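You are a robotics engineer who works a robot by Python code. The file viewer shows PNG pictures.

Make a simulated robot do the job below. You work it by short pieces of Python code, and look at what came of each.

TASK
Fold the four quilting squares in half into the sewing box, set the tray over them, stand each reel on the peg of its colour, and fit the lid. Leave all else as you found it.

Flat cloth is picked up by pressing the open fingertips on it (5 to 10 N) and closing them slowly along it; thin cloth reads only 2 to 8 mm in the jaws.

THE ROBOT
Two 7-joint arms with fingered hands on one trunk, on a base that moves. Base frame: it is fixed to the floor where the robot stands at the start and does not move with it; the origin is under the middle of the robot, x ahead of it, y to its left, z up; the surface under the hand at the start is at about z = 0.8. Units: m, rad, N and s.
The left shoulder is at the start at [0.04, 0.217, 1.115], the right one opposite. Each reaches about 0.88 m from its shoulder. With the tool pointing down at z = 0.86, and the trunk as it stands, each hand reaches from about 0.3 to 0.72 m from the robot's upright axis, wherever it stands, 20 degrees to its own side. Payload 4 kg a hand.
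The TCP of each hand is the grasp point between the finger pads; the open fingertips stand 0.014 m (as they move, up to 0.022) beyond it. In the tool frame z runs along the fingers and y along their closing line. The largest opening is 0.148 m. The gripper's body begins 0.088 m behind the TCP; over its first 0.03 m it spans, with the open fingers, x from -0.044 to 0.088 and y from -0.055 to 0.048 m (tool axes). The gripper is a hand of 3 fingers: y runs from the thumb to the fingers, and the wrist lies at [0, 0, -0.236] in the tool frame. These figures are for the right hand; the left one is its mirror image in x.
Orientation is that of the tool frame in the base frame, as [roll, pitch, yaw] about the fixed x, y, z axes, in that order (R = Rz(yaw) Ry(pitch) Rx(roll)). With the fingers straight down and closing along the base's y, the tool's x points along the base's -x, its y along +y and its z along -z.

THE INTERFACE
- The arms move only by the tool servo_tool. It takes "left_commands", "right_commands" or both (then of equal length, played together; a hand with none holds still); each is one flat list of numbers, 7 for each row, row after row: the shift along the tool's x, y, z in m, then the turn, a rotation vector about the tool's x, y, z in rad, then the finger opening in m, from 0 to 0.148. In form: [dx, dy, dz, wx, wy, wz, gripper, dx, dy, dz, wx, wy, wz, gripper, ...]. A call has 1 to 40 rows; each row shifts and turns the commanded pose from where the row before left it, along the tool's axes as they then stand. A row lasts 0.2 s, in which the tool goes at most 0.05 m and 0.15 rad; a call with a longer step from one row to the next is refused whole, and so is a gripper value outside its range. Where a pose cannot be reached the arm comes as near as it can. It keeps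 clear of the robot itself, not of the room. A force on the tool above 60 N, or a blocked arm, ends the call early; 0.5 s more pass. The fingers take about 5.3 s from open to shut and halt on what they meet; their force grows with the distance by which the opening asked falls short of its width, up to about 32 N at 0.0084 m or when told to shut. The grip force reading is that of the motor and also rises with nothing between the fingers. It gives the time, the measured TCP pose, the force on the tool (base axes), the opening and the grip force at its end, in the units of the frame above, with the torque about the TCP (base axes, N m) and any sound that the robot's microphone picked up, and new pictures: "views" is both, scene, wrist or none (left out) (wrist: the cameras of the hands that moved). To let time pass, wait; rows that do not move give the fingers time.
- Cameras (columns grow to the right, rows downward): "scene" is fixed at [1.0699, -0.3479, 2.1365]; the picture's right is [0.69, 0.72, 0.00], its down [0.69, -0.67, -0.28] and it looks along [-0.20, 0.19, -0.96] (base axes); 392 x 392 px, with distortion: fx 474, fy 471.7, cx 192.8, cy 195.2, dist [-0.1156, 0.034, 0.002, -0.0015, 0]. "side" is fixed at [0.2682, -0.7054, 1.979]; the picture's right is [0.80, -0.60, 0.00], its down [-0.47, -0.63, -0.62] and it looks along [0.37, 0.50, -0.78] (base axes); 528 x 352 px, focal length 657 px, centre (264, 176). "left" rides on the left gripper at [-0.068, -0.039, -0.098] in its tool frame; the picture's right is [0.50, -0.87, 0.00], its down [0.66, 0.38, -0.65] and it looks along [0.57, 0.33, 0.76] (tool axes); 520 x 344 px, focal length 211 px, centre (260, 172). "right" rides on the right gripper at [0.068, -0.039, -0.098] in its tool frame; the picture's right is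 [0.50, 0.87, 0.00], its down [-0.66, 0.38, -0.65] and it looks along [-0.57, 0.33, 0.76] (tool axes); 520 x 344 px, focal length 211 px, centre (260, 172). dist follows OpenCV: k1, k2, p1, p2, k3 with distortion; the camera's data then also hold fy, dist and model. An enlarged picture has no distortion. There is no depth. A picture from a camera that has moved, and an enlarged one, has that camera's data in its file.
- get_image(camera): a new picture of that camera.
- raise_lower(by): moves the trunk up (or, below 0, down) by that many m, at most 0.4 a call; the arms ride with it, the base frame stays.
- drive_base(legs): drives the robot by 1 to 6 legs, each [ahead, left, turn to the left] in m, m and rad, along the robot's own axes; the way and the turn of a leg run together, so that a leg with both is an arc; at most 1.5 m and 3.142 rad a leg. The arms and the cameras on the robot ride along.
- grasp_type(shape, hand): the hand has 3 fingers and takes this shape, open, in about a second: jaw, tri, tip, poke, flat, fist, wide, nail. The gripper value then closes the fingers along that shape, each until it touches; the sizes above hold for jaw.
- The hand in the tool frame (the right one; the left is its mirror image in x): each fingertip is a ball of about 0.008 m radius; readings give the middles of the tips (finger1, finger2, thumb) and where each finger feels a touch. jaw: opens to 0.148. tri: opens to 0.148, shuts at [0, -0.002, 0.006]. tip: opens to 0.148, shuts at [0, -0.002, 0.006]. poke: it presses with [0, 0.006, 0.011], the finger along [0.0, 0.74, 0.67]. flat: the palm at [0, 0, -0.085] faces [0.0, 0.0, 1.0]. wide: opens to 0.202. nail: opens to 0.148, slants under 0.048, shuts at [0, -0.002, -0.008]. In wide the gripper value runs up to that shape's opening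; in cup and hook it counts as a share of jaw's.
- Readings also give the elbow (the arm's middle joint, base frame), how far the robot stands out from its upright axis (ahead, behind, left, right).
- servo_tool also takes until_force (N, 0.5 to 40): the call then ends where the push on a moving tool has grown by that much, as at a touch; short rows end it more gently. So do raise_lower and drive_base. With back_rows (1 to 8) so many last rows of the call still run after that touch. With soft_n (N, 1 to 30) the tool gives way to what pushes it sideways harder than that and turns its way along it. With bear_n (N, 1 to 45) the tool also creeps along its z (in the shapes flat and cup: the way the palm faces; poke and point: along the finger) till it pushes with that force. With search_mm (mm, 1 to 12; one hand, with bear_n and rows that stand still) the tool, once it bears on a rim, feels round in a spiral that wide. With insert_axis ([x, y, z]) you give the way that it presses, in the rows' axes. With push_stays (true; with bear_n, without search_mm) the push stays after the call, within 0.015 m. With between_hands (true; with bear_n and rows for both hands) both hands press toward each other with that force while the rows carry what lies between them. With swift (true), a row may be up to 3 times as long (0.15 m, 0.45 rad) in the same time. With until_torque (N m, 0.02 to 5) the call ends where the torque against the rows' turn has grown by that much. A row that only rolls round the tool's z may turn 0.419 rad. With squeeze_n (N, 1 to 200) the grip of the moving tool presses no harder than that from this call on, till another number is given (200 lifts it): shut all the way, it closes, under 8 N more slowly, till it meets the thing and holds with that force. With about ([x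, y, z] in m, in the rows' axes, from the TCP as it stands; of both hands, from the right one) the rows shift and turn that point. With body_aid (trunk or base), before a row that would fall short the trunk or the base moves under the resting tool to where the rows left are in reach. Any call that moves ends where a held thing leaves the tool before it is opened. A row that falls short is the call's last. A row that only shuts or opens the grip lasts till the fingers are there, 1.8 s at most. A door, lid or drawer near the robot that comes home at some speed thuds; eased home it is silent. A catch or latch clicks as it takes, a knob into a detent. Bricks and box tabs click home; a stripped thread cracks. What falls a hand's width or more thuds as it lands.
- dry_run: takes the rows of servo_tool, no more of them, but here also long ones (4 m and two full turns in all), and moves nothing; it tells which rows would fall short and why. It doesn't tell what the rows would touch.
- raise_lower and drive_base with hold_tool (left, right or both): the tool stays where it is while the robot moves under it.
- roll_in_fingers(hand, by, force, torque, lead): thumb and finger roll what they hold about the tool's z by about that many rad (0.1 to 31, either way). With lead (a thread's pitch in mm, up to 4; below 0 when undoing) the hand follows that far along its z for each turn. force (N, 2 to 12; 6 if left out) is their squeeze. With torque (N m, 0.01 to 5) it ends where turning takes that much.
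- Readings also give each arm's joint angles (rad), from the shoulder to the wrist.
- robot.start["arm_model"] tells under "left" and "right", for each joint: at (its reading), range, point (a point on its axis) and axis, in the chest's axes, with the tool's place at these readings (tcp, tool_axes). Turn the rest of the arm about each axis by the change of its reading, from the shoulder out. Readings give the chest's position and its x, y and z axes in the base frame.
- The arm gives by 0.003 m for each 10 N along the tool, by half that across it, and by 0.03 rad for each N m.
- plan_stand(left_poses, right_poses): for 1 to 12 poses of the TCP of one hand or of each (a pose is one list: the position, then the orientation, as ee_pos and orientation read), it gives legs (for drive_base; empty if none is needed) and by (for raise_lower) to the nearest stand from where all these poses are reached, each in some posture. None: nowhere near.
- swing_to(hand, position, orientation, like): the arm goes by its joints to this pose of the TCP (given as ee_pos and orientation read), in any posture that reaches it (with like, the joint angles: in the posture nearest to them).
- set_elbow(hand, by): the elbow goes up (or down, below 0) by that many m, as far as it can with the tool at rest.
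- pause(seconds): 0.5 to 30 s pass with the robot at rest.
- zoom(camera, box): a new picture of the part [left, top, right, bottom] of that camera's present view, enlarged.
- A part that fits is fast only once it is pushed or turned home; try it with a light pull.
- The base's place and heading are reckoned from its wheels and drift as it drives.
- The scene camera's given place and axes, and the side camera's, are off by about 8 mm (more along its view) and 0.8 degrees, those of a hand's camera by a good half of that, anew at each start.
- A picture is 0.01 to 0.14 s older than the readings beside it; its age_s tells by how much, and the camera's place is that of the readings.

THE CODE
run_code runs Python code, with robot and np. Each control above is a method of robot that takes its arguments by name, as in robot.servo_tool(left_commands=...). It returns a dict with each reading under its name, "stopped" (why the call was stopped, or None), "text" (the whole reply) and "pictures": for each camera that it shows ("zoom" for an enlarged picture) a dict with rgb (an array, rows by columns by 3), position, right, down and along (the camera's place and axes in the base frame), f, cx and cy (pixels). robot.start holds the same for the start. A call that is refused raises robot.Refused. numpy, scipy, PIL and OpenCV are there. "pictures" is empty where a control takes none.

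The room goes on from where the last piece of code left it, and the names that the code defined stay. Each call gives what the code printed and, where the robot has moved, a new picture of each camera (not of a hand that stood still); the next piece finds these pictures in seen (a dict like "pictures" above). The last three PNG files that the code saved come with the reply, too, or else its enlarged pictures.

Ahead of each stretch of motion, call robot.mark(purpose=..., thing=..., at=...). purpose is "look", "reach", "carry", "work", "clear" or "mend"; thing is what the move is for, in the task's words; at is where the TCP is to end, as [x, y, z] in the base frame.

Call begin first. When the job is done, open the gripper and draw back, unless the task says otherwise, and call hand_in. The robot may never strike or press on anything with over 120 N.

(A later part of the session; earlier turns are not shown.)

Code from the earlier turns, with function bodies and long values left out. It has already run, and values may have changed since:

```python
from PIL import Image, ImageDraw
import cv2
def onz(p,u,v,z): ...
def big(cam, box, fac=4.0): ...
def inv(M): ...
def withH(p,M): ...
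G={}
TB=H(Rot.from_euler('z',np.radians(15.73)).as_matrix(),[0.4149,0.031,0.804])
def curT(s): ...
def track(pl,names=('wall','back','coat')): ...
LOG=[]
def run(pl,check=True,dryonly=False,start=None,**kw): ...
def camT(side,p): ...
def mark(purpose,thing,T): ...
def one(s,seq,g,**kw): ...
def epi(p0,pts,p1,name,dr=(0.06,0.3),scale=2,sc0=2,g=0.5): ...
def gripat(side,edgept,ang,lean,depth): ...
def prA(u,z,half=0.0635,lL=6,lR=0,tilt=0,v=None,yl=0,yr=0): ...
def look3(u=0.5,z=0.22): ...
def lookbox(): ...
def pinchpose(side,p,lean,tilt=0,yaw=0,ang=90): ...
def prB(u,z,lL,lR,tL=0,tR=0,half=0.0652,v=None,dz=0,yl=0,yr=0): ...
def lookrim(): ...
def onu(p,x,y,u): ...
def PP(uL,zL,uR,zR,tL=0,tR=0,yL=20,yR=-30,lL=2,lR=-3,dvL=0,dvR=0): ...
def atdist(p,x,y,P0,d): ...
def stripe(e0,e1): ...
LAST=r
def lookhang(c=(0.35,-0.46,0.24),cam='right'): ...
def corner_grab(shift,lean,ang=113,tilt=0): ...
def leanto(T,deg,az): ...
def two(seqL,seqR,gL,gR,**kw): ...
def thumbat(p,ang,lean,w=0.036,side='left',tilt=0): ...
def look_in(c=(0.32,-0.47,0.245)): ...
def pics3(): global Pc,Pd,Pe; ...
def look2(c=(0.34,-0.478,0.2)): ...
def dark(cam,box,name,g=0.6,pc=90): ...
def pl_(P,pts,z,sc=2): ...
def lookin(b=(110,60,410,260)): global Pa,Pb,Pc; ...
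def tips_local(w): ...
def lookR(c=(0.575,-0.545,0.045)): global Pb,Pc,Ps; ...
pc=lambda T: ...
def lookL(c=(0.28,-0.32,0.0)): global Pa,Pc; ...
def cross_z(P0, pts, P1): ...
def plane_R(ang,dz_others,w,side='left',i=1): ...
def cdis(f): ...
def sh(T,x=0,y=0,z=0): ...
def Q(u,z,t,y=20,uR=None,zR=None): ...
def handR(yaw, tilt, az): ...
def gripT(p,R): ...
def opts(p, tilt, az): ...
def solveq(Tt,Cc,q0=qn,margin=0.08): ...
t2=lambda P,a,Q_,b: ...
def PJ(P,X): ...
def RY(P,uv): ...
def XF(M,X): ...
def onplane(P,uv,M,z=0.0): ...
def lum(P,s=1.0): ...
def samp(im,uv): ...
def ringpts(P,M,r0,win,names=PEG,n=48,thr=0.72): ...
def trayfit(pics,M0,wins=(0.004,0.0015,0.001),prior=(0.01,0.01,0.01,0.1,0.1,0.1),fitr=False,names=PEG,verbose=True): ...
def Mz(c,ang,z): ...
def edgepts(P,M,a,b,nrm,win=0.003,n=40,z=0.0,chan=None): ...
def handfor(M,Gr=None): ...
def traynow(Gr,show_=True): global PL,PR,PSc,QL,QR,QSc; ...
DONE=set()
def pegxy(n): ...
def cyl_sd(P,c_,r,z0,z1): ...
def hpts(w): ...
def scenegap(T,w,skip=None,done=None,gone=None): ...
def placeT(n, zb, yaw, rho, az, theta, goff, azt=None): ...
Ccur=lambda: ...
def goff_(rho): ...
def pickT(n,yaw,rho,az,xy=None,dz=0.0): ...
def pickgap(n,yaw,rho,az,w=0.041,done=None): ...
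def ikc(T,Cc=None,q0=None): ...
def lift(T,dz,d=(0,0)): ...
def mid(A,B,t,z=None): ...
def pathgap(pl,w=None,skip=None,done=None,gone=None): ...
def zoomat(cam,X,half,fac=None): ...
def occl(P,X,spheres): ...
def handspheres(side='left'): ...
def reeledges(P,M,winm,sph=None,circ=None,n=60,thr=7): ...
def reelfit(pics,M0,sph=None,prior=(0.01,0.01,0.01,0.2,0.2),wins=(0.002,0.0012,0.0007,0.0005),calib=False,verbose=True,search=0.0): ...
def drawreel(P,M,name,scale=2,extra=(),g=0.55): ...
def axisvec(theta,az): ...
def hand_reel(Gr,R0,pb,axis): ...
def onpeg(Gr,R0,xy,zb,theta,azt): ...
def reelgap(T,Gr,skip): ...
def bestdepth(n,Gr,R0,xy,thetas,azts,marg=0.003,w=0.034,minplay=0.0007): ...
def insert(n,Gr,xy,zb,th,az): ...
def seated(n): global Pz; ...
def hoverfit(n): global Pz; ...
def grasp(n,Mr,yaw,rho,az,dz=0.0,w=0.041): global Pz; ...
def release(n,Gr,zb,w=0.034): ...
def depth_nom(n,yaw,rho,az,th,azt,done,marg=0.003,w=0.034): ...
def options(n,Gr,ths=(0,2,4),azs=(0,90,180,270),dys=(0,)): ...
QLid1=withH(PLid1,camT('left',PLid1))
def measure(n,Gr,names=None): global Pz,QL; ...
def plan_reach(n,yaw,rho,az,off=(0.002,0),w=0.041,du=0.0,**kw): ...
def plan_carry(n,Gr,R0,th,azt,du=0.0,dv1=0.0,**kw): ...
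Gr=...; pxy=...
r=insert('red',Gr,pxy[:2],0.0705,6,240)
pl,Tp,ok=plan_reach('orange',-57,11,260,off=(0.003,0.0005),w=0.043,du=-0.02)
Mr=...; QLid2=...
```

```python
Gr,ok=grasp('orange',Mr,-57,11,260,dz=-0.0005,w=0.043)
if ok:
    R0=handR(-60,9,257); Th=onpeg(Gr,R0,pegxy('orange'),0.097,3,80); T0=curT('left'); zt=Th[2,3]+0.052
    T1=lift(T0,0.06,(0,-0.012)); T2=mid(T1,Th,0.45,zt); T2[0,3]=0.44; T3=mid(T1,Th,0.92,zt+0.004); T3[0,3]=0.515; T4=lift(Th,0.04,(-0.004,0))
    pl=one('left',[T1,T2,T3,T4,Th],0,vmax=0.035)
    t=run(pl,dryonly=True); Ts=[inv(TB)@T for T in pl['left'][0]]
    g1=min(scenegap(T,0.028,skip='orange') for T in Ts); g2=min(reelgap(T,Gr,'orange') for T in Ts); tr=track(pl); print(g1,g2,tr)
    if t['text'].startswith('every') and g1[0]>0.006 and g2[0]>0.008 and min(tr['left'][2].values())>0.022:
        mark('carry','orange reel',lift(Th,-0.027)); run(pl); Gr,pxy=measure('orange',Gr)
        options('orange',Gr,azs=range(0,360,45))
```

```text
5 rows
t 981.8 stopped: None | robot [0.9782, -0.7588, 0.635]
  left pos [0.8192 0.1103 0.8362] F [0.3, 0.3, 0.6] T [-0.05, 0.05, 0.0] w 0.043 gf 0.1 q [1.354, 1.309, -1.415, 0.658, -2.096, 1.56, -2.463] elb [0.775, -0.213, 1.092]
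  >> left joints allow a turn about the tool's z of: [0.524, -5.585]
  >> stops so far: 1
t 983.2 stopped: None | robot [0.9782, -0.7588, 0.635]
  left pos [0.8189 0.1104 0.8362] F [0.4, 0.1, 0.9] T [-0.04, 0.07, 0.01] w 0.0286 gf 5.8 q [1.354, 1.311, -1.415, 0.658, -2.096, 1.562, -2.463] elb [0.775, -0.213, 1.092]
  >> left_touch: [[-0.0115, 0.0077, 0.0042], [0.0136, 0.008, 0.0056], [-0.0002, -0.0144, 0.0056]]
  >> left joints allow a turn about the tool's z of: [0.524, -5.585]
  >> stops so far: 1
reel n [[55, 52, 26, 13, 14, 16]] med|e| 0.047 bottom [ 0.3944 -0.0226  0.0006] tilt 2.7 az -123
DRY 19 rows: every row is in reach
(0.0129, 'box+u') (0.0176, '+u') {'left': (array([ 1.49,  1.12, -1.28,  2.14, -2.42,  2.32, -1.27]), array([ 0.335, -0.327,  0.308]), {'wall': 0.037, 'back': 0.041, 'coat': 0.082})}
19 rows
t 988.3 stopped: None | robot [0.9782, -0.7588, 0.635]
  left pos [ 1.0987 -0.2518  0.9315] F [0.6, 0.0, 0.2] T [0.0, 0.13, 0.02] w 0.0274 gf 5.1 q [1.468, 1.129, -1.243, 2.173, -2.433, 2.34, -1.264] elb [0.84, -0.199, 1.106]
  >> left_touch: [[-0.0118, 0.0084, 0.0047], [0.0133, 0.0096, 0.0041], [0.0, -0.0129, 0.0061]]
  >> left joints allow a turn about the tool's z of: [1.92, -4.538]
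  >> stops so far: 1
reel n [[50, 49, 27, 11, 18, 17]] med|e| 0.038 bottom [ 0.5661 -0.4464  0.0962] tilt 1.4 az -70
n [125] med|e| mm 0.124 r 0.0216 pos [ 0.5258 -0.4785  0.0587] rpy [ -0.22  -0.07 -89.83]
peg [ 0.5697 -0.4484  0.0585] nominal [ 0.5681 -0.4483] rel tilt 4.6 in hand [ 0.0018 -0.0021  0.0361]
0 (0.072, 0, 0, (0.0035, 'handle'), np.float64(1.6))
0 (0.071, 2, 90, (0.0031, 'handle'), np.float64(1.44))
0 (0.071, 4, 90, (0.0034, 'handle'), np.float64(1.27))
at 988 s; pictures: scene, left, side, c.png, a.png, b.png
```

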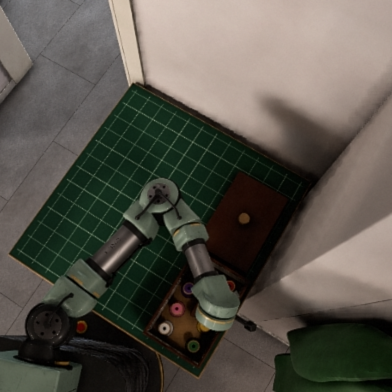

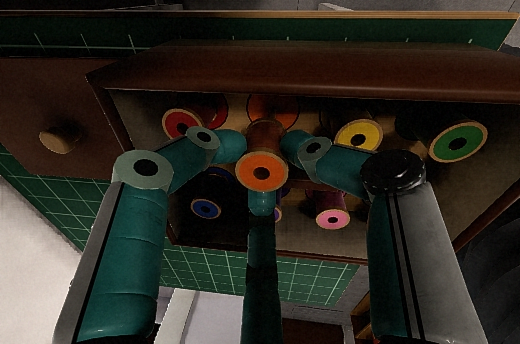

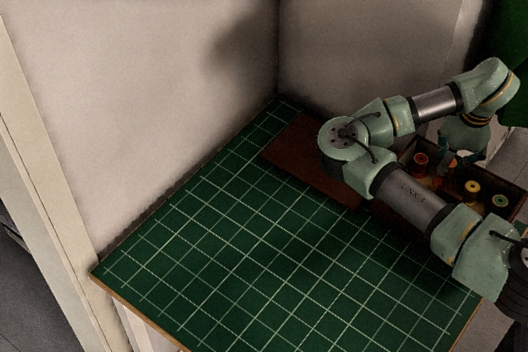

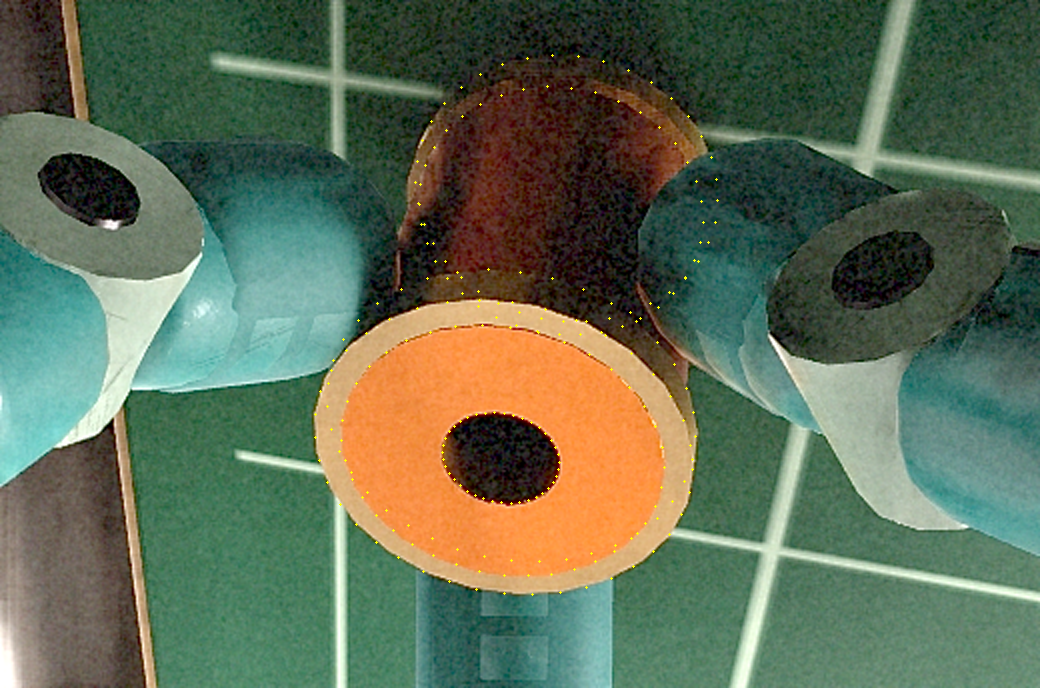

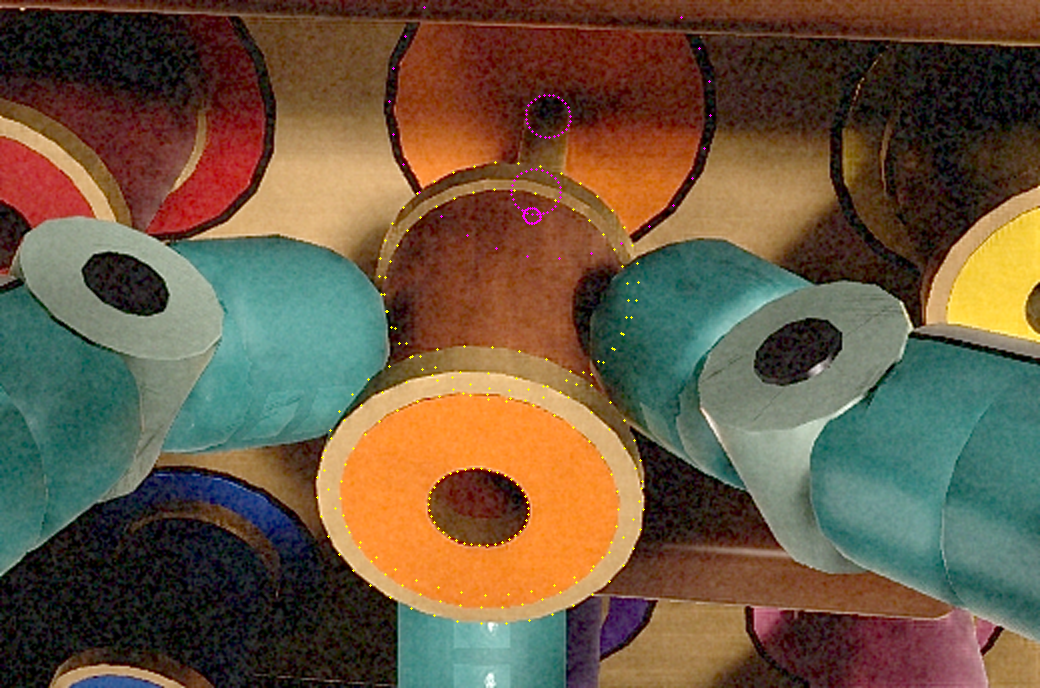

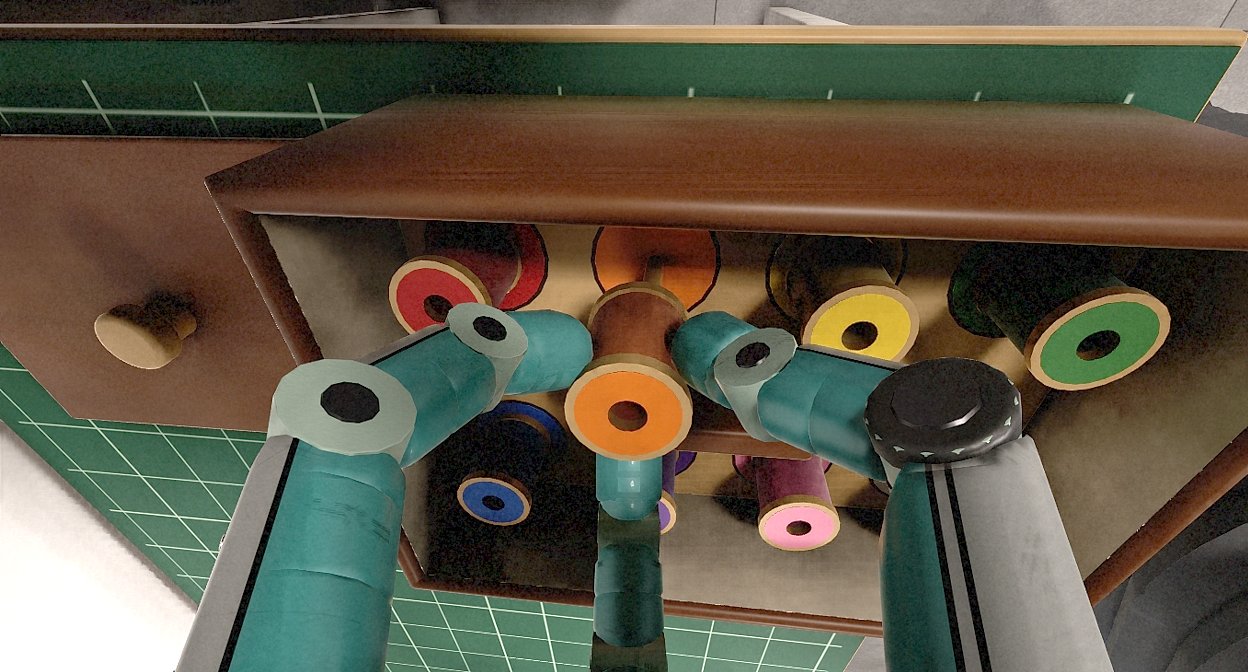

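```python
print(curT('left')[:3,3], pxy, DONE)
print((curT('left')@Gr)[:3,3])
```

```text
[ 0.5663 -0.4474  0.1323] [ 0.5697 -0.4484  0.0585] {'purple', 'blue', 'yellow', 'white', 'red', 'green', 'pink'}
[ 0.5661 -0.4464  0.0962]
at 988 s; pictures: none, as the robot has not moved
```

```python
mark('carry','orange reel',onpeg(Gr,curT('left')[:3,:3],pxy[:2],0.072,2,90))
r=insert('orange',Gr,pxy[:2],0.072,2,90)
print(r['stopped'])
if r['stopped'] is None: release('orange',Gr,0.072)
```

```text
8 rows
t 990.4 stopped: None | robot [0.9782, -0.7588, 0.635]
  left pos [ 1.1013 -0.2509  0.9074] F [0.9, -0.1, -0.1] T [0.03, 0.16, 0.03] w 0.0274 gf 5.7 q [1.365, 1.15, -1.199, 2.147, -2.382, 2.225, -1.237] elb [0.831, -0.201, 1.09]
  >> left_touch: [[-0.011, 0.0083, 0.0054], [0.0129, 0.0088, 0.0049], [-0.0003, -0.0143, 0.0057]]
  >> left joints allow a turn about the tool's z of: [1.92, -4.538]
  >> stops so far: 1
err [-0.0005  0.0001  0.0001]
None
reel n [[56, 48, 25, 10, 10, 10]] med|e| 0.051 bottom [ 0.5688 -0.4487  0.0719] tilt 2.3 az 82
n [88] med|e| mm 0.175 r 0.0216 pos [ 0.5255 -0.4789  0.0586] rpy [  0.06   0.21 -89.84]
peg [ 0.5694 -0.4488  0.0588] nominal [ 0.5681 -0.4483] rel tilt 4.7 in hand [ 0.0022 -0.0022  0.0362]
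axis off peg mm 0.65 bottom above tray mm 13.2
t 991.5 stopped: None | robot [0.9782, -0.7588, 0.635]
  left pos [ 1.1017 -0.2508  0.9073] F [0.8, 0.1, 0.3] T [-0.02, 0.14, 0.04] w 0.0344 gf 0.0 q [1.365, 1.15, -1.199, 2.145, -2.382, 2.225, -1.237] elb [0.831, -0.201, 1.09]
  >> left joints allow a turn about the tool's z of: [1.92, -4.538]
  >> stops so far: 1
reel n [[44, 49, 24, 14, 9, 5]] med|e| 0.052 bottom [ 0.5697 -0.4472  0.0583] tilt 0.8 az 10
orange off peg mm [1.5 1.1] z 0.0583
DONE {'purple', 'blue', 'yellow', 'white', 'orange', 'red', 'green', 'pink'}
at 992 s; pictures: scene, left, side, b.png, a.png
```

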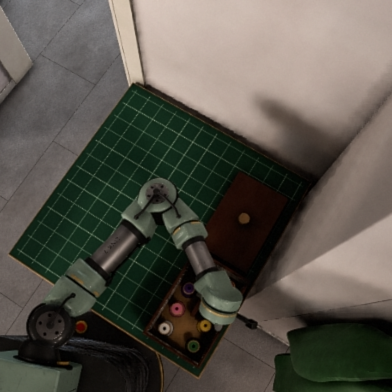

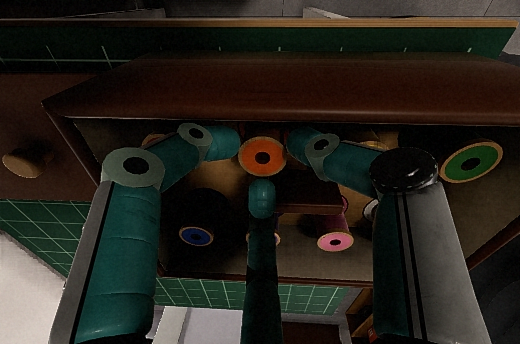

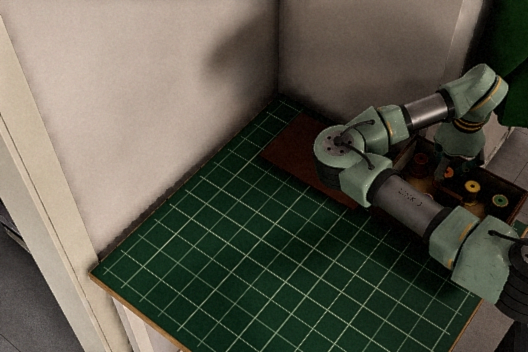

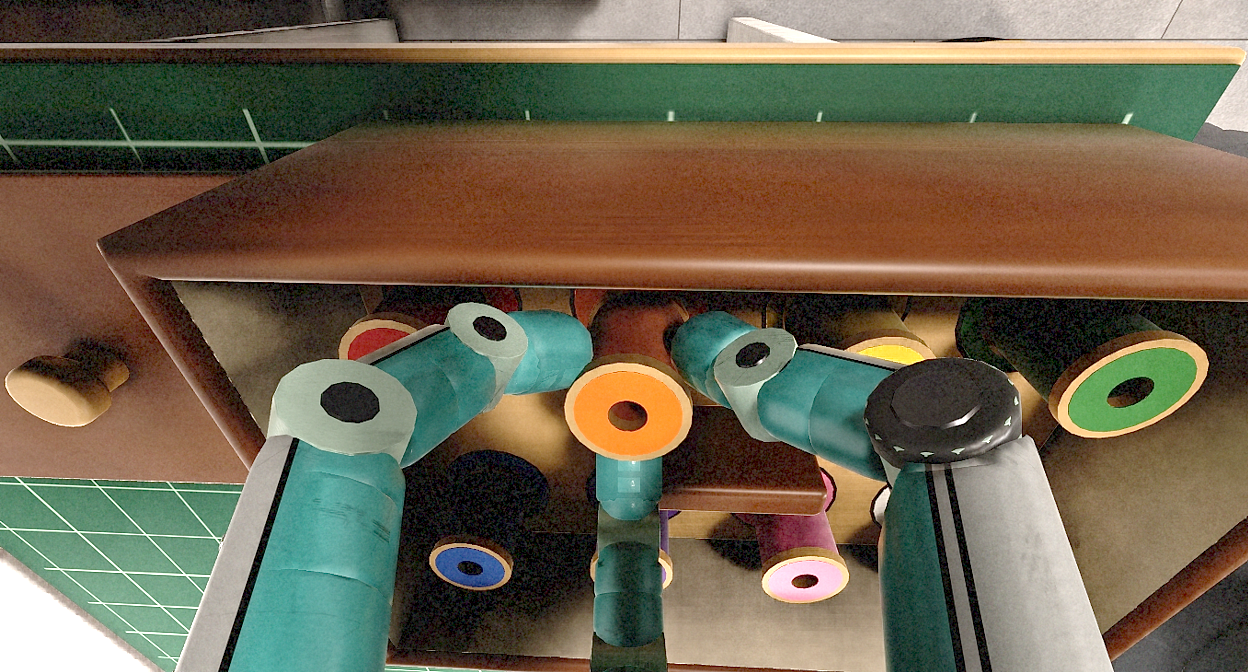

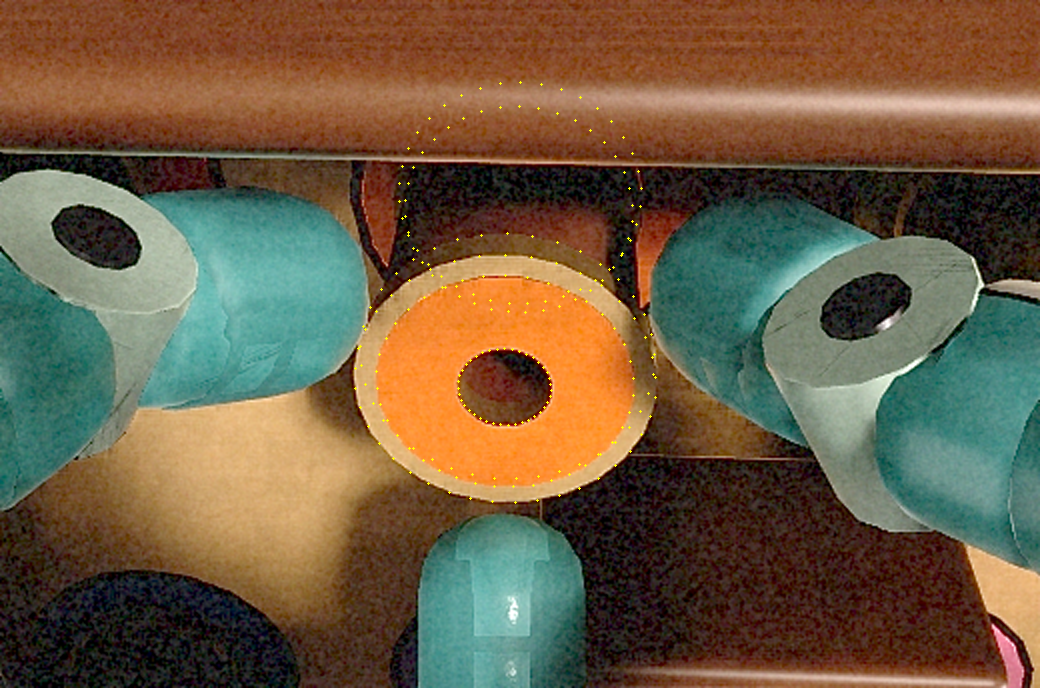

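```python
for q in (QLid1,QLid2): print(q['rgb'].shape,np.round(q['position'],3),np.round(q['along'],2),q['f'])
def bright(P,name,g=0.55,pc=98,scale=1):
    im=P['rgb'].astype(float); im=(255*np.clip(im/max(np.percentile(im,pc),40),0,1)**g).astype(np.uint8)
    if scale!=1: im=cv2.resize(im,None,fx=scale,fy=scale,interpolation=cv2.INTER_CUBIC)
    Image.fromarray(im).save(name+'.png')
bright(QLid1,'a'); bright(QLid2,'b')
PS=big('scene',[190,160,310,290],6.0); QS=withH(PS,G['scene'][0]); bright(QS,'c')
```

```text
(992, 800, 3) [ 0.36  -0.01   0.181] [ 0.23 -0.54 -0.81] 675.52
(1032, 810, 3) [ 0.468 -0.038  0.178] [-0.63  0.12 -0.77] 633.3
at 992 s; pictures: a.png, b.png, c.png
```

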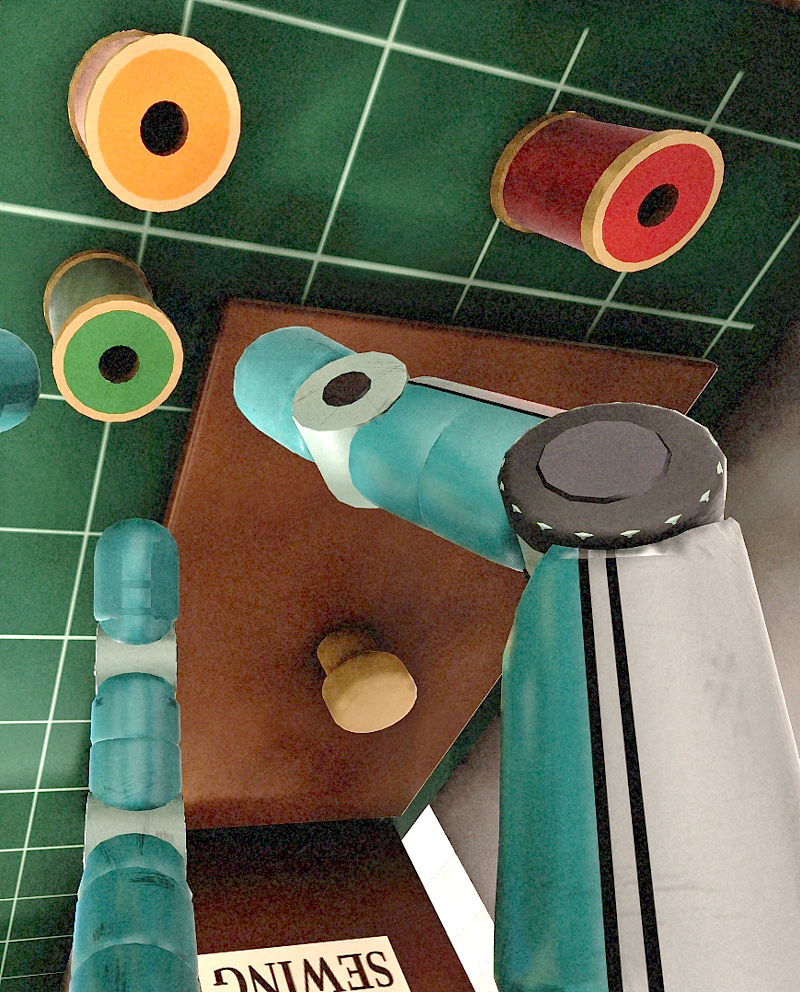

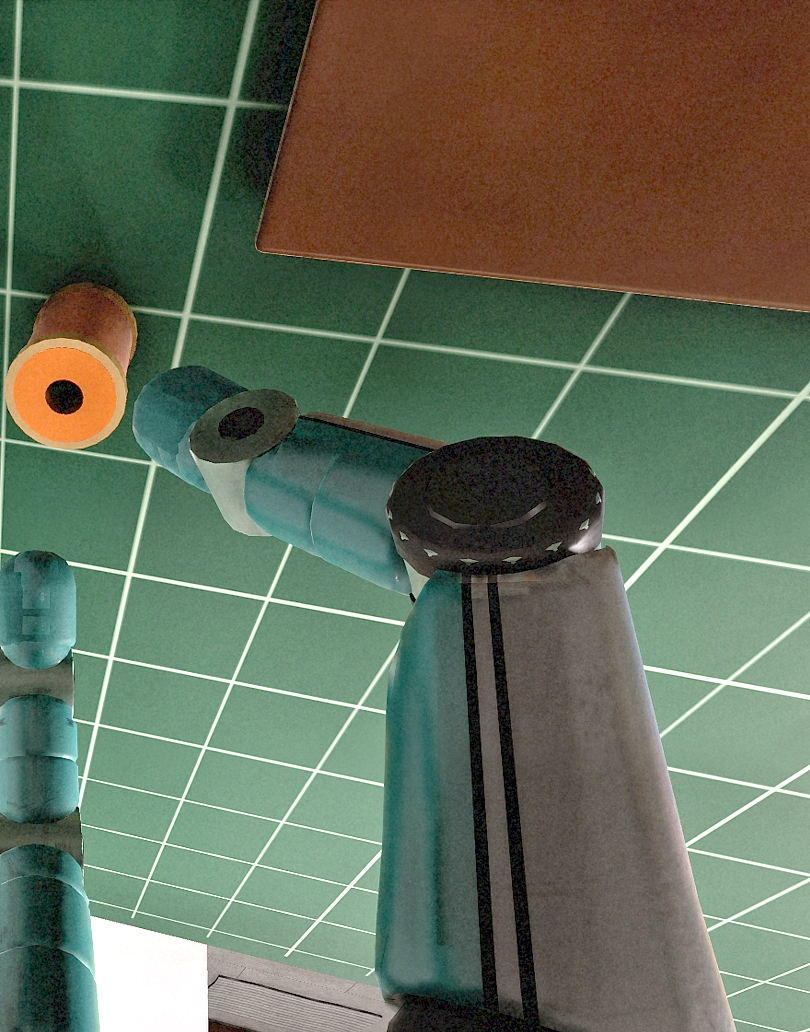

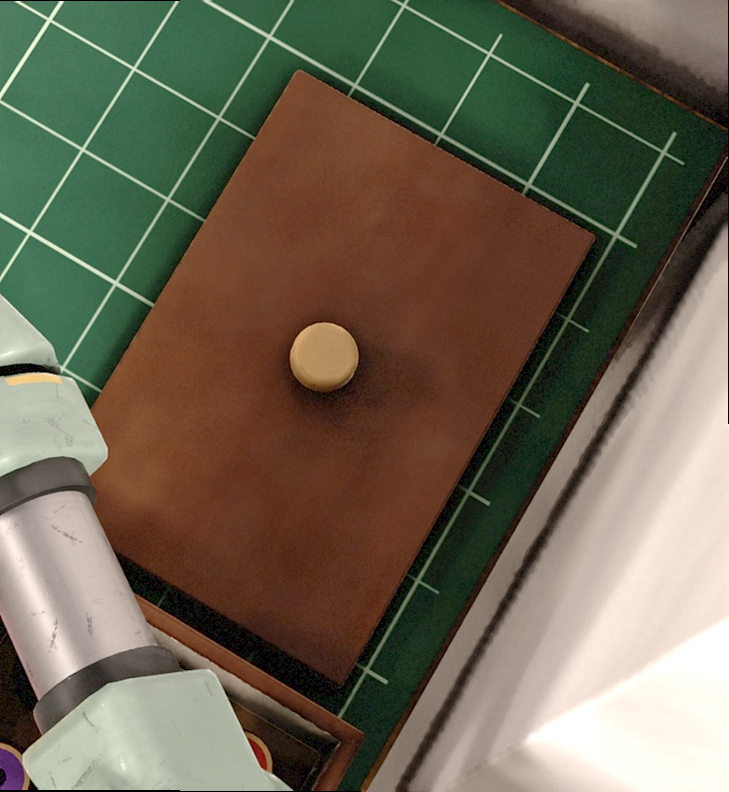

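```python
K0=np.array([0.508,-0.191,0.03])
Pk=zoomat('left',K0,30); bright(Pk,'a',scale=2)
Ps=zoomat('side',K0+[-0.03,0,0],45); bright(Ps,'b',scale=2)
print(Pk['position'],Ps['position'])
Pk1=dict(QLid1); Pk1['rgb']=QLid1['rgb'][590:770,270:470]; Pk1['cx']=QLid1['cx']-270; Pk1['cy']=QLid1['cy']-590
bright(Pk1,'c',scale=5)
```

```text
[ 0.6457 -0.4513  0.2021] [-0.3346 -0.6721  1.176 ]
at 992 s; pictures: a.png, b.png, c.png
```

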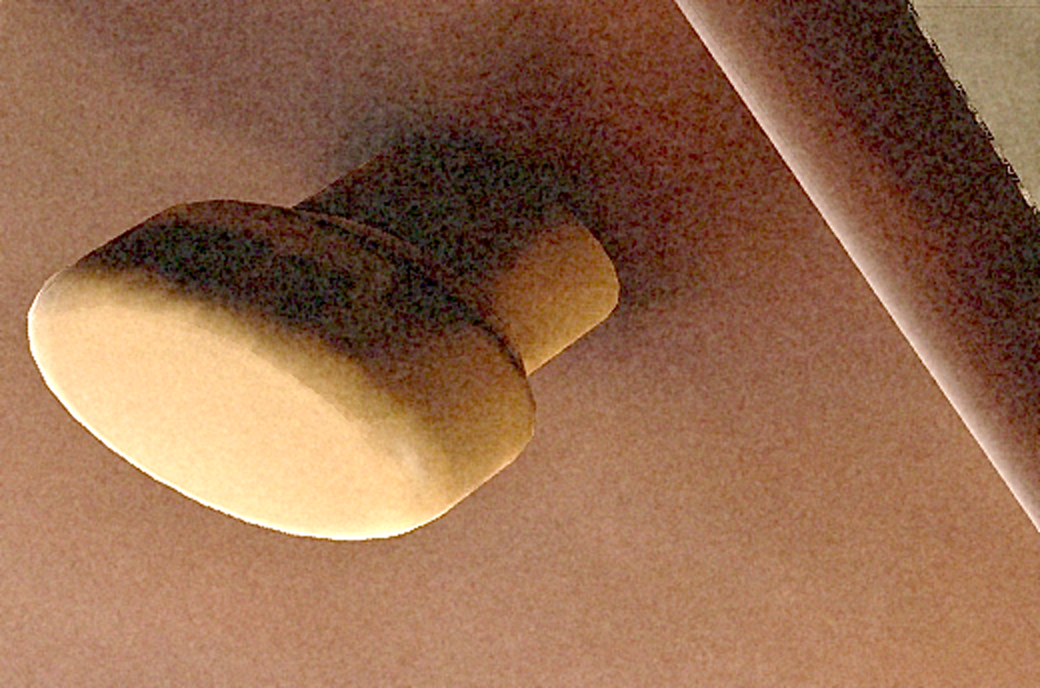

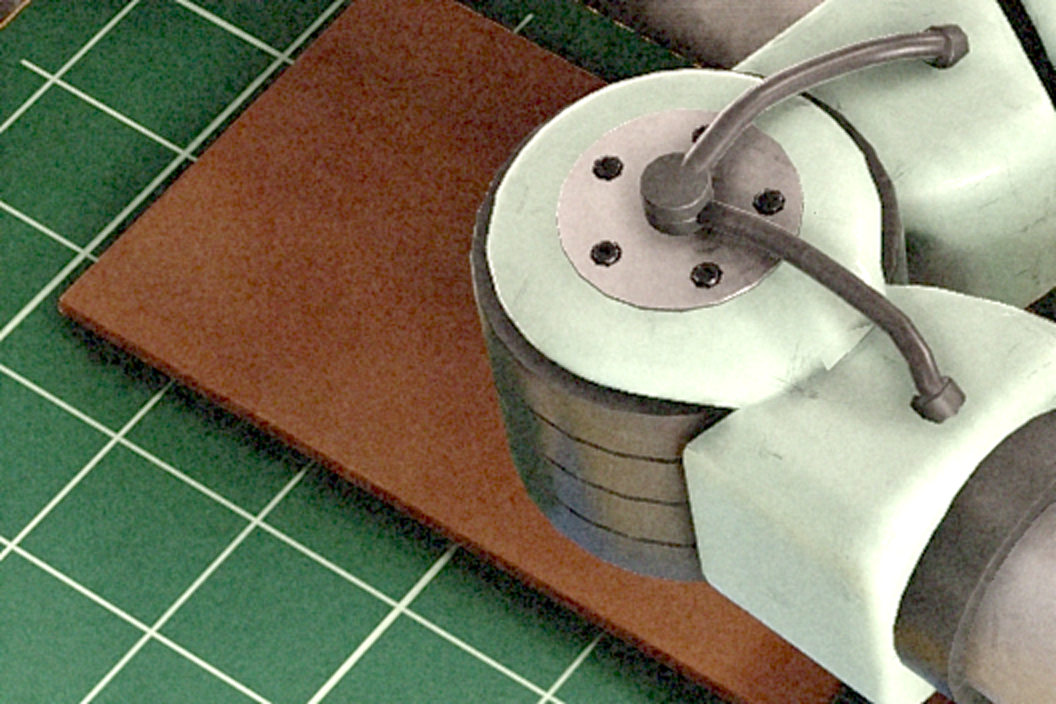

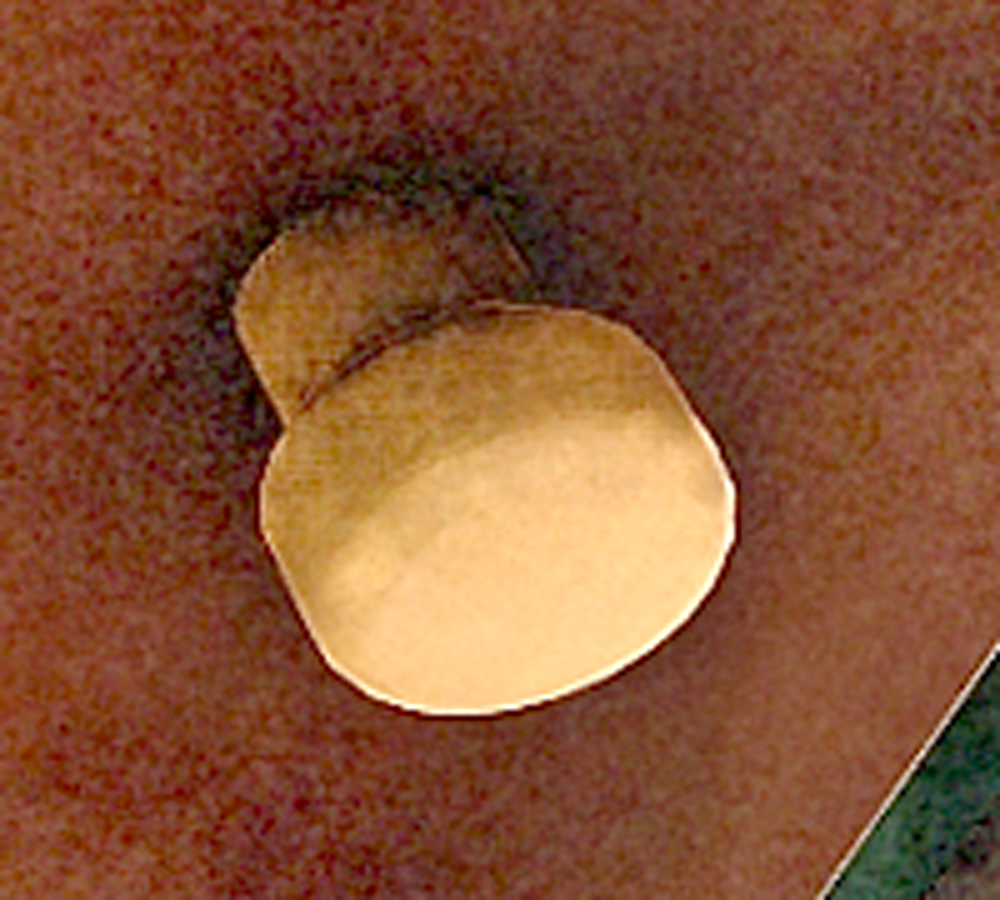

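```python
from scipy.optimize import least_squares
def rayP(P,u,v):
    d=np.array(P['along'])+np.array(P['right'])*(u-P['cx'])/P['f']+np.array(P['down'])*(v-P['cy'])/P['f']
    return np.array(P['position']),d/np.linalg.norm(d)
def rcyl(X,c,R,z0,z1,b):
    q=np.c_[np.hypot(X[:,0]-c[0],X[:,1]-c[1])-(R-b),np.abs(X[:,2]-(z0+z1)/2)-((z1-z0)/2-b)]
    return np.linalg.norm(np.maximum(q,0),axis=1)+np.minimum(q.max(1),0)-b
capA=np.array([(28,322),(45,285),(80,260),(170,208),(215,199),(290,205),(370,228),(450,280),(500,335),(528,378),(536,420),(520,458),(440,518),(400,537),(350,541),(270,528),(180,492),(100,437),(45,375)])/2
stA=np.array([(297,204),(380,153),(528,374),(605,320),(618,300),(612,262),(590,228)])/2
capB=np.array([(262,495),(275,450),(300,405),(370,350),(450,312),(520,302),(590,310),(635,330),(665,368),(725,465),(736,500),(730,545),(690,610),(620,668),(540,702),(460,715),(400,708),(340,672),(320,645),(275,555)])/5
stB=np.array([(285,425),(243,345),(235,315),(250,270),(290,230),(530,275),(490,210)])/5
capC=np.array([(290,357),(324,322),(359,355),(325,392),(300,333),(349,332),(301,382)])
def rs(P,pts):
    out=[]
    for u,v in pts:
        o,d=rayP(P,u,v); t0=(K0-o)@d; out.append(o+d*(t0+np.linspace(-0.05,0.05,401))[:,None])
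    return out
RA,SA,RB,SB,RC=rs(Pk,capA),rs(Pk,stA),rs(Pk1,capB),rs(Pk1,stB),rs(QS,capC)
def f(x):
    c=x[:2];R,z0,z1,b,r,zl=x[2:8]; dA=np.r_[x[8:10],0]; dC=np.r_[x[10:12],0]
    e=[rcyl(X+dA,c,R,z0,z1,b).min() for X in RA]+[rcyl(X,c,R,z0,z1,b).min() for X in RB]+[rcyl(X+dC,c,R,z0,z1,b).min() for X in RC]
    e+=[rcyl(X+dA,c,r,zl,z1,0).min() for X in SA]+[rcyl(X,c,r,zl,z1,0).min() for X in SB]
    return np.r_[np.array(e)/0.0002,x[8:12]/0.0015]
s=least_squares(f,[0.508,-0.191,0.015,0.03,0.042,0.002,0.009,0.014,0,0,0,0],x_scale=0.001,diff_step=None)
print(np.round(s.x*1000,1),np.abs(s.fun).max(),np.std(s.fun))
KN=s.x.copy()
for u,v in [(301,70),(595,237),(340,689)]: print(np.round(onz(QS,u,v,KN[7]),4))
```

```text
[ 509.5 -190.5   16.    28.    43.2    3.6   11.    13.3    0.8   -0.4    1.7    0.1] 2.4666588485059346 0.6834259455486948
[ 0.4236 -0.0625  0.0133]
[ 0.5909 -0.0619  0.0133]
[ 0.5935 -0.3207  0.0133]
at 992 s; pictures: none, as the robot has not moved
```

```python
ws=sorted({(round(r['left_grip_width'],3),tuple(np.round(np.array(r['left_fingertips'])[:,2],4))) for r in LOG[-200:] if 'left_fingertips' in r})
print(ws[::max(1,len(ws)//25)])
T0=curT('left'); print('tilt',np.degrees(np.arccos(-T0[2,2])),T0[:3,2])
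for az in (-60,-30,0,30,60):
    R=handR(az,0,0)
    for nm,p in (('pick',(0.5095,-0.1905,0.022)),('up',(0.5095,-0.1905,0.16)),('hov',(0.5244,-0.4782,0.16)),('on',(0.5244,-0.4782,0.132))):
        q,e,g=ikc(gripT(p,R)); print(az,nm,np.round(q,2),np.round(e,4),round(g,3))
print([j['range'] for j in robot.start['arm_model']['left']['joints']] if 'joints' in robot.start['arm_model']['left'] else robot.start['arm_model']['left'])
```

```text
[(0.0, (np.float64(0.0054), np.float64(0.0073), np.float64(0.0068))), (0.0, (np.float64(0.0071), np.float64(0.0076), np.float64(0.0068))), (0.0, (np.float64(0.0083), np.float64(0.009), np.float64(0.0082))), (0.005, (np.float64(0.0066), np.float64(0.0079), np.float64(0.0071))), (0.011, (np.float64(0.0022), np.float64(0.0034), np.float64(0.0041))), (0.011, (np.float64(0.0034), np.float64(0.0034), np.float64(0.0041))), (0.014, (np.float64(0.002), np.float64(0.0024), np.float64(0.0032))), (0.015, (np.float64(0.004), np.float64(0.0041), np.float64(0.0043))), (0.022, (np.float64(0.0052), np.float64(0.0044), np.float64(0.0047))), (0.025, (np.float64(0.0061), np.float64(0.0058), np.float64(0.006))), (0.026, (np.float64(0.0054), np.float64(0.0056), np.float64(0.0062))), (0.027, (np.float64(0.0048), np.float64(0.007), np.float64(0.0048))), (0.027, (np.float64(0.0061), np.float64(0.0058), np.float64(0.005))), (0.028, (np.float64(0.0051), np.float64(0.0046), np.float64(0.0059))), (0.031, (np.float64(0.006), np.float64(0.0061), np.float64(0.0065))), (0.033, (np.float64(0.0057), np.float64(0.0061), np.float64(0.0056))), (0.034, (np.float64(0.0056), np.float64(0.0057), np.float64(0.0055))), (0.035, (np.float64(0.0055), np.float64(0.0044), np.float64(0.0052))), (0.037, (np.float64(0.0057), np.float64(0.0063), np.float64(0.0061))), (0.038, (np.float64(0.0061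), np.float64(0.0057), np.float64(0.0064))), (0.039, (np.float64(0.0057), np.float64(0.0058), np.float64(0.006))), (0.04, (np.float64(0.0059), np.float64(0.0066), np.float64(0.0059))), (0.041, (np.float64(0.0064), np.float64(0.006), np.float64(0.0059))), (0.043, (np.float64(0.0049), np.float64(0.0047), np.float64(0.0063))), (0.045, (np.float64(0.0067), np.float64(0.0058), np.float64(0.0059))), (0.049, (np.float64(0.0057), np.float64(0.0058), np.float64(0.0062))), (0.059, (np.float64(0.006), np.float64(0.0054), np.float64(0.0052))), (0.07, (np.float64(0.0063), np.float64(0.006), np.float64(0.0061))), (0.085, (np.float64(0.0062), np.float64(0.0064), np.float64(0.0061)))]
tilt 2.497903300307955 [ 0.0172  0.04   -0.999 ]
-60 pick [ 1.22  1.3  -1.26  1.28 -2.23  1.84 -2.02] 0.0 0.03
-60 up [ 1.63  1.29 -1.35  1.26 -2.51  2.33 -2.31] 0.0002 0.03
-60 hov [ 1.48  1.19 -1.13  2.26 -2.26  2.38 -1.22] 0.0002 0.092
-60 on [ 1.4   1.2  -1.13  2.28 -2.28  2.3  -1.17] 0.0001 0.092
-30 pick [ 1.17  1.29 -1.19  1.28 -2.27  1.86 -1.51] 0.0 0.041
-30 up [ 1.57  1.28 -1.26  1.26 -2.56  2.38 -1.82] 0.0 0.041
-30 hov [ 1.42  1.18 -1.04  2.26 -2.31  2.45 -0.73] 0.0 0.062
-30 on [ 1.32  1.19 -1.04  2.28 -2.33  2.37 -0.69] 0.0001 0.062
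0 pick [ 1.12  1.29 -1.11  1.28 -2.3   1.89 -1.  ] 0.0 0.053
0 up [ 1.52  1.28 -1.2   1.26 -2.61  2.41 -1.32] 0.0 0.048
0 hov [ 1.35  1.16 -0.95  2.26 -2.38  2.53 -0.27] 0.0 0.065
0 on [ 1.25  1.17 -0.94  2.28 -2.39  2.44 -0.21] 0.0 0.064
30 pick [ 1.07  1.28 -1.03  1.28 -2.34  1.92 -0.5 ] 0.0 0.052
30 up [ 1.48  1.27 -1.13  1.26 -2.65  2.44 -0.82] 0.0 0.048
30 hov [ 1.28  1.14 -0.86  2.26 -2.47  2.64  0.18] 0.0 0.098
30 on [ 1.17  1.15 -0.84  2.28 -2.47  2.54  0.24] 0.0 0.098
60 pick [ 1.01  1.27 -0.94  1.28 -2.39  1.96  0.  ] 0.0 0.052
60 up [ 1.44  1.26 -1.08  1.26 -2.69  2.47 -0.33] 0.0001 0.047
60 hov [ 1.22  1.11 -0.78  2.26 -2.59  2.76  0.61] 0.0001 0.106
60 on [ 1.1   1.12 -0.75  2.28 -2.58  2.67  0.67] 0.0 0.104
{'at': [1.74271, 1.03812, -1.49976, 1.65352, -2.25793, 2.22529, -1.73329], 'range': [[-1.15192, 2.96706], [-0.40143, 2.56563], [-2.56563, 2.56563], [0.03491, 2.51327], [-2.86234, 2.86234], [-2.86234, 2.86234], [-3.00197, 3.00197]], 'point': [[0.0351, 0.1454, 0.0011], [0.0351, 0.2155, 0.0012], [0.0898, 0.3099, 0.011], [0.2427, 0.5149, 0.0406], [0.3299, 0.4882, 0.0627], [0.479, 0.3794, 0.1027], [0.4794, 0.3794, 0.0477]], 'axis': [[0.0, -1.0, -0.0009], [-0.1754, -0.0009, 0.9845], [-0.4999, -0.8614, -0.0899], [0.2352, -0.0351, -0.9713], [-0.7893, 0.5762, -0.2119], [-0.1443, 0.8541, 0.4996], [-0.0076, -0.0006, 1.0]], 'slides': [False, False, False, False, False, False, False], 'tcp': [0.4808, 0.3795, -0.1329], 'tool_axes': [[-1.0, -0.0006, -0.0076], [-0.0006, 1.0, 0.0006], [0.0076, 0.0006, -1.0]]}
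at 992 s; pictures: none, as the robot has not moved
```

```python
RL=handR(0,0,0); kc=np.array([0.5095,-0.1905])
T0=curT('left'); w0=LAST['left_grip_width']
T1=lift(T0,0.05,-0.4*0.05*T0[:2,2])
T2=gripT((0.528,-0.415,0.175),RL)
pl=one('left',[T1,T2],[w0,w0,0.040],vmax=0.025)
t=run(pl,dryonly=True)
print([scenegap(inv(TB)@T,g) for T,g in zip(*pl['left'])]); print(track(pl))
```

```text
DRY 12 rows: every row is in reach
[(0.0047, 'box+u'), (0.0112, 'box+u'), (0.0262, 'box+u'), (0.0334, 'box+u'), (0.0231, 'boxback'), (0.0195, 'boxback'), (0.012, 'boxback'), (0.014, 'boxback'), (0.0272, 'boxback'), (0.0415, 'boxback'), (0.0517, 'boxback'), (0.057, 'boxback')]
{'left': (array([ 1.43,  1.25, -1.03,  2.07, -2.42,  2.54, -0.54]), array([ 0.286, -0.323,  0.31 ]), {'wall': 0.303, 'back': 0.012, 'coat': 0.082})}
at 992 s; pictures: scene, side
```

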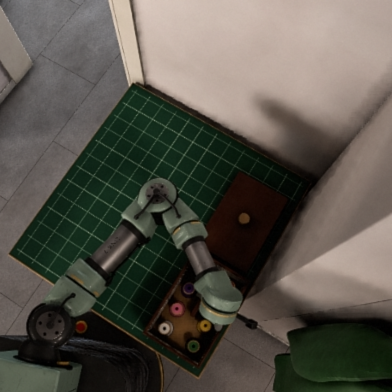

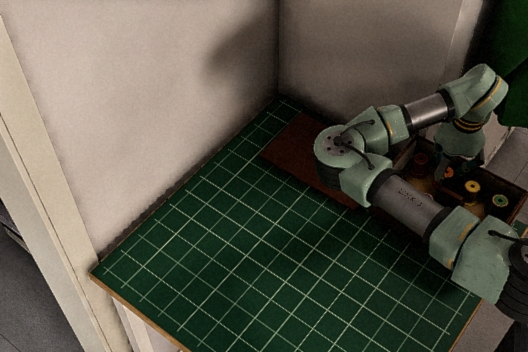

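```python
T15=gripT((0.528,-0.445,0.17),handR(-42,0,0))
T2=gripT((0.512,-0.42,0.175),RL)
pl=one('left',[T1,T15,T2],[w0,w0,0.038,0.044],vmax=0.025)
t=run(pl,dryonly=True)
gs=[scenegap(inv(TB)@T,g) for T,g in zip(*pl['left'])]; print(gs); tr=track(pl); print(tr)
if t['text'].startswith('every') and min(gs[1:])[0]>0.008 and min(tr['left'][2].values())>0.02:
    mark('clear','orange reel',T2); r=run(pl)
    PL=big('left',[0,0,520,344],2.4); QB=withH(PL,camT('left',PL)); bright(QB,'a')
```

```text
DRY 12 rows: every row is in reach
[(0.0048, 'box+u'), (0.0114, 'box+u'), (0.0298, 'box+u'), (0.0417, 'boxback'), (0.0399, 'boxback'), (0.0378, 'boxback'), (0.0313, 'boxback'), (0.0357, 'boxback'), (0.0469, 'boxback'), (0.0594, 'boxback'), (0.0591, 'box+v'), (0.0588, 'box+v')]
{'left': (array([ 1.42,  1.29, -1.02,  2.13, -2.39,  2.52, -0.5 ]), array([ 0.272, -0.323,  0.311]), {'wall': 0.303, 'back': 0.035, 'coat': 0.082})}
12 rows
t 994.3 stopped: None | robot [0.9782, -0.7588, 0.635]
  left pos [ 1.0388 -0.2401  0.9802] F [1.3, -0.7, 0.3] T [0.14, 0.21, 0.0] w 0.0448 gf 0.0 q [1.447, 1.293, -1.04, 2.142, -2.367, 2.515, -0.489] elb [0.78, -0.211, 1.114]
  >> left joints allow a turn about the tool's z of: [2.618, -3.665]
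  >> stops so far: 1
at 994 s; pictures: scene, left, side, a.png
```

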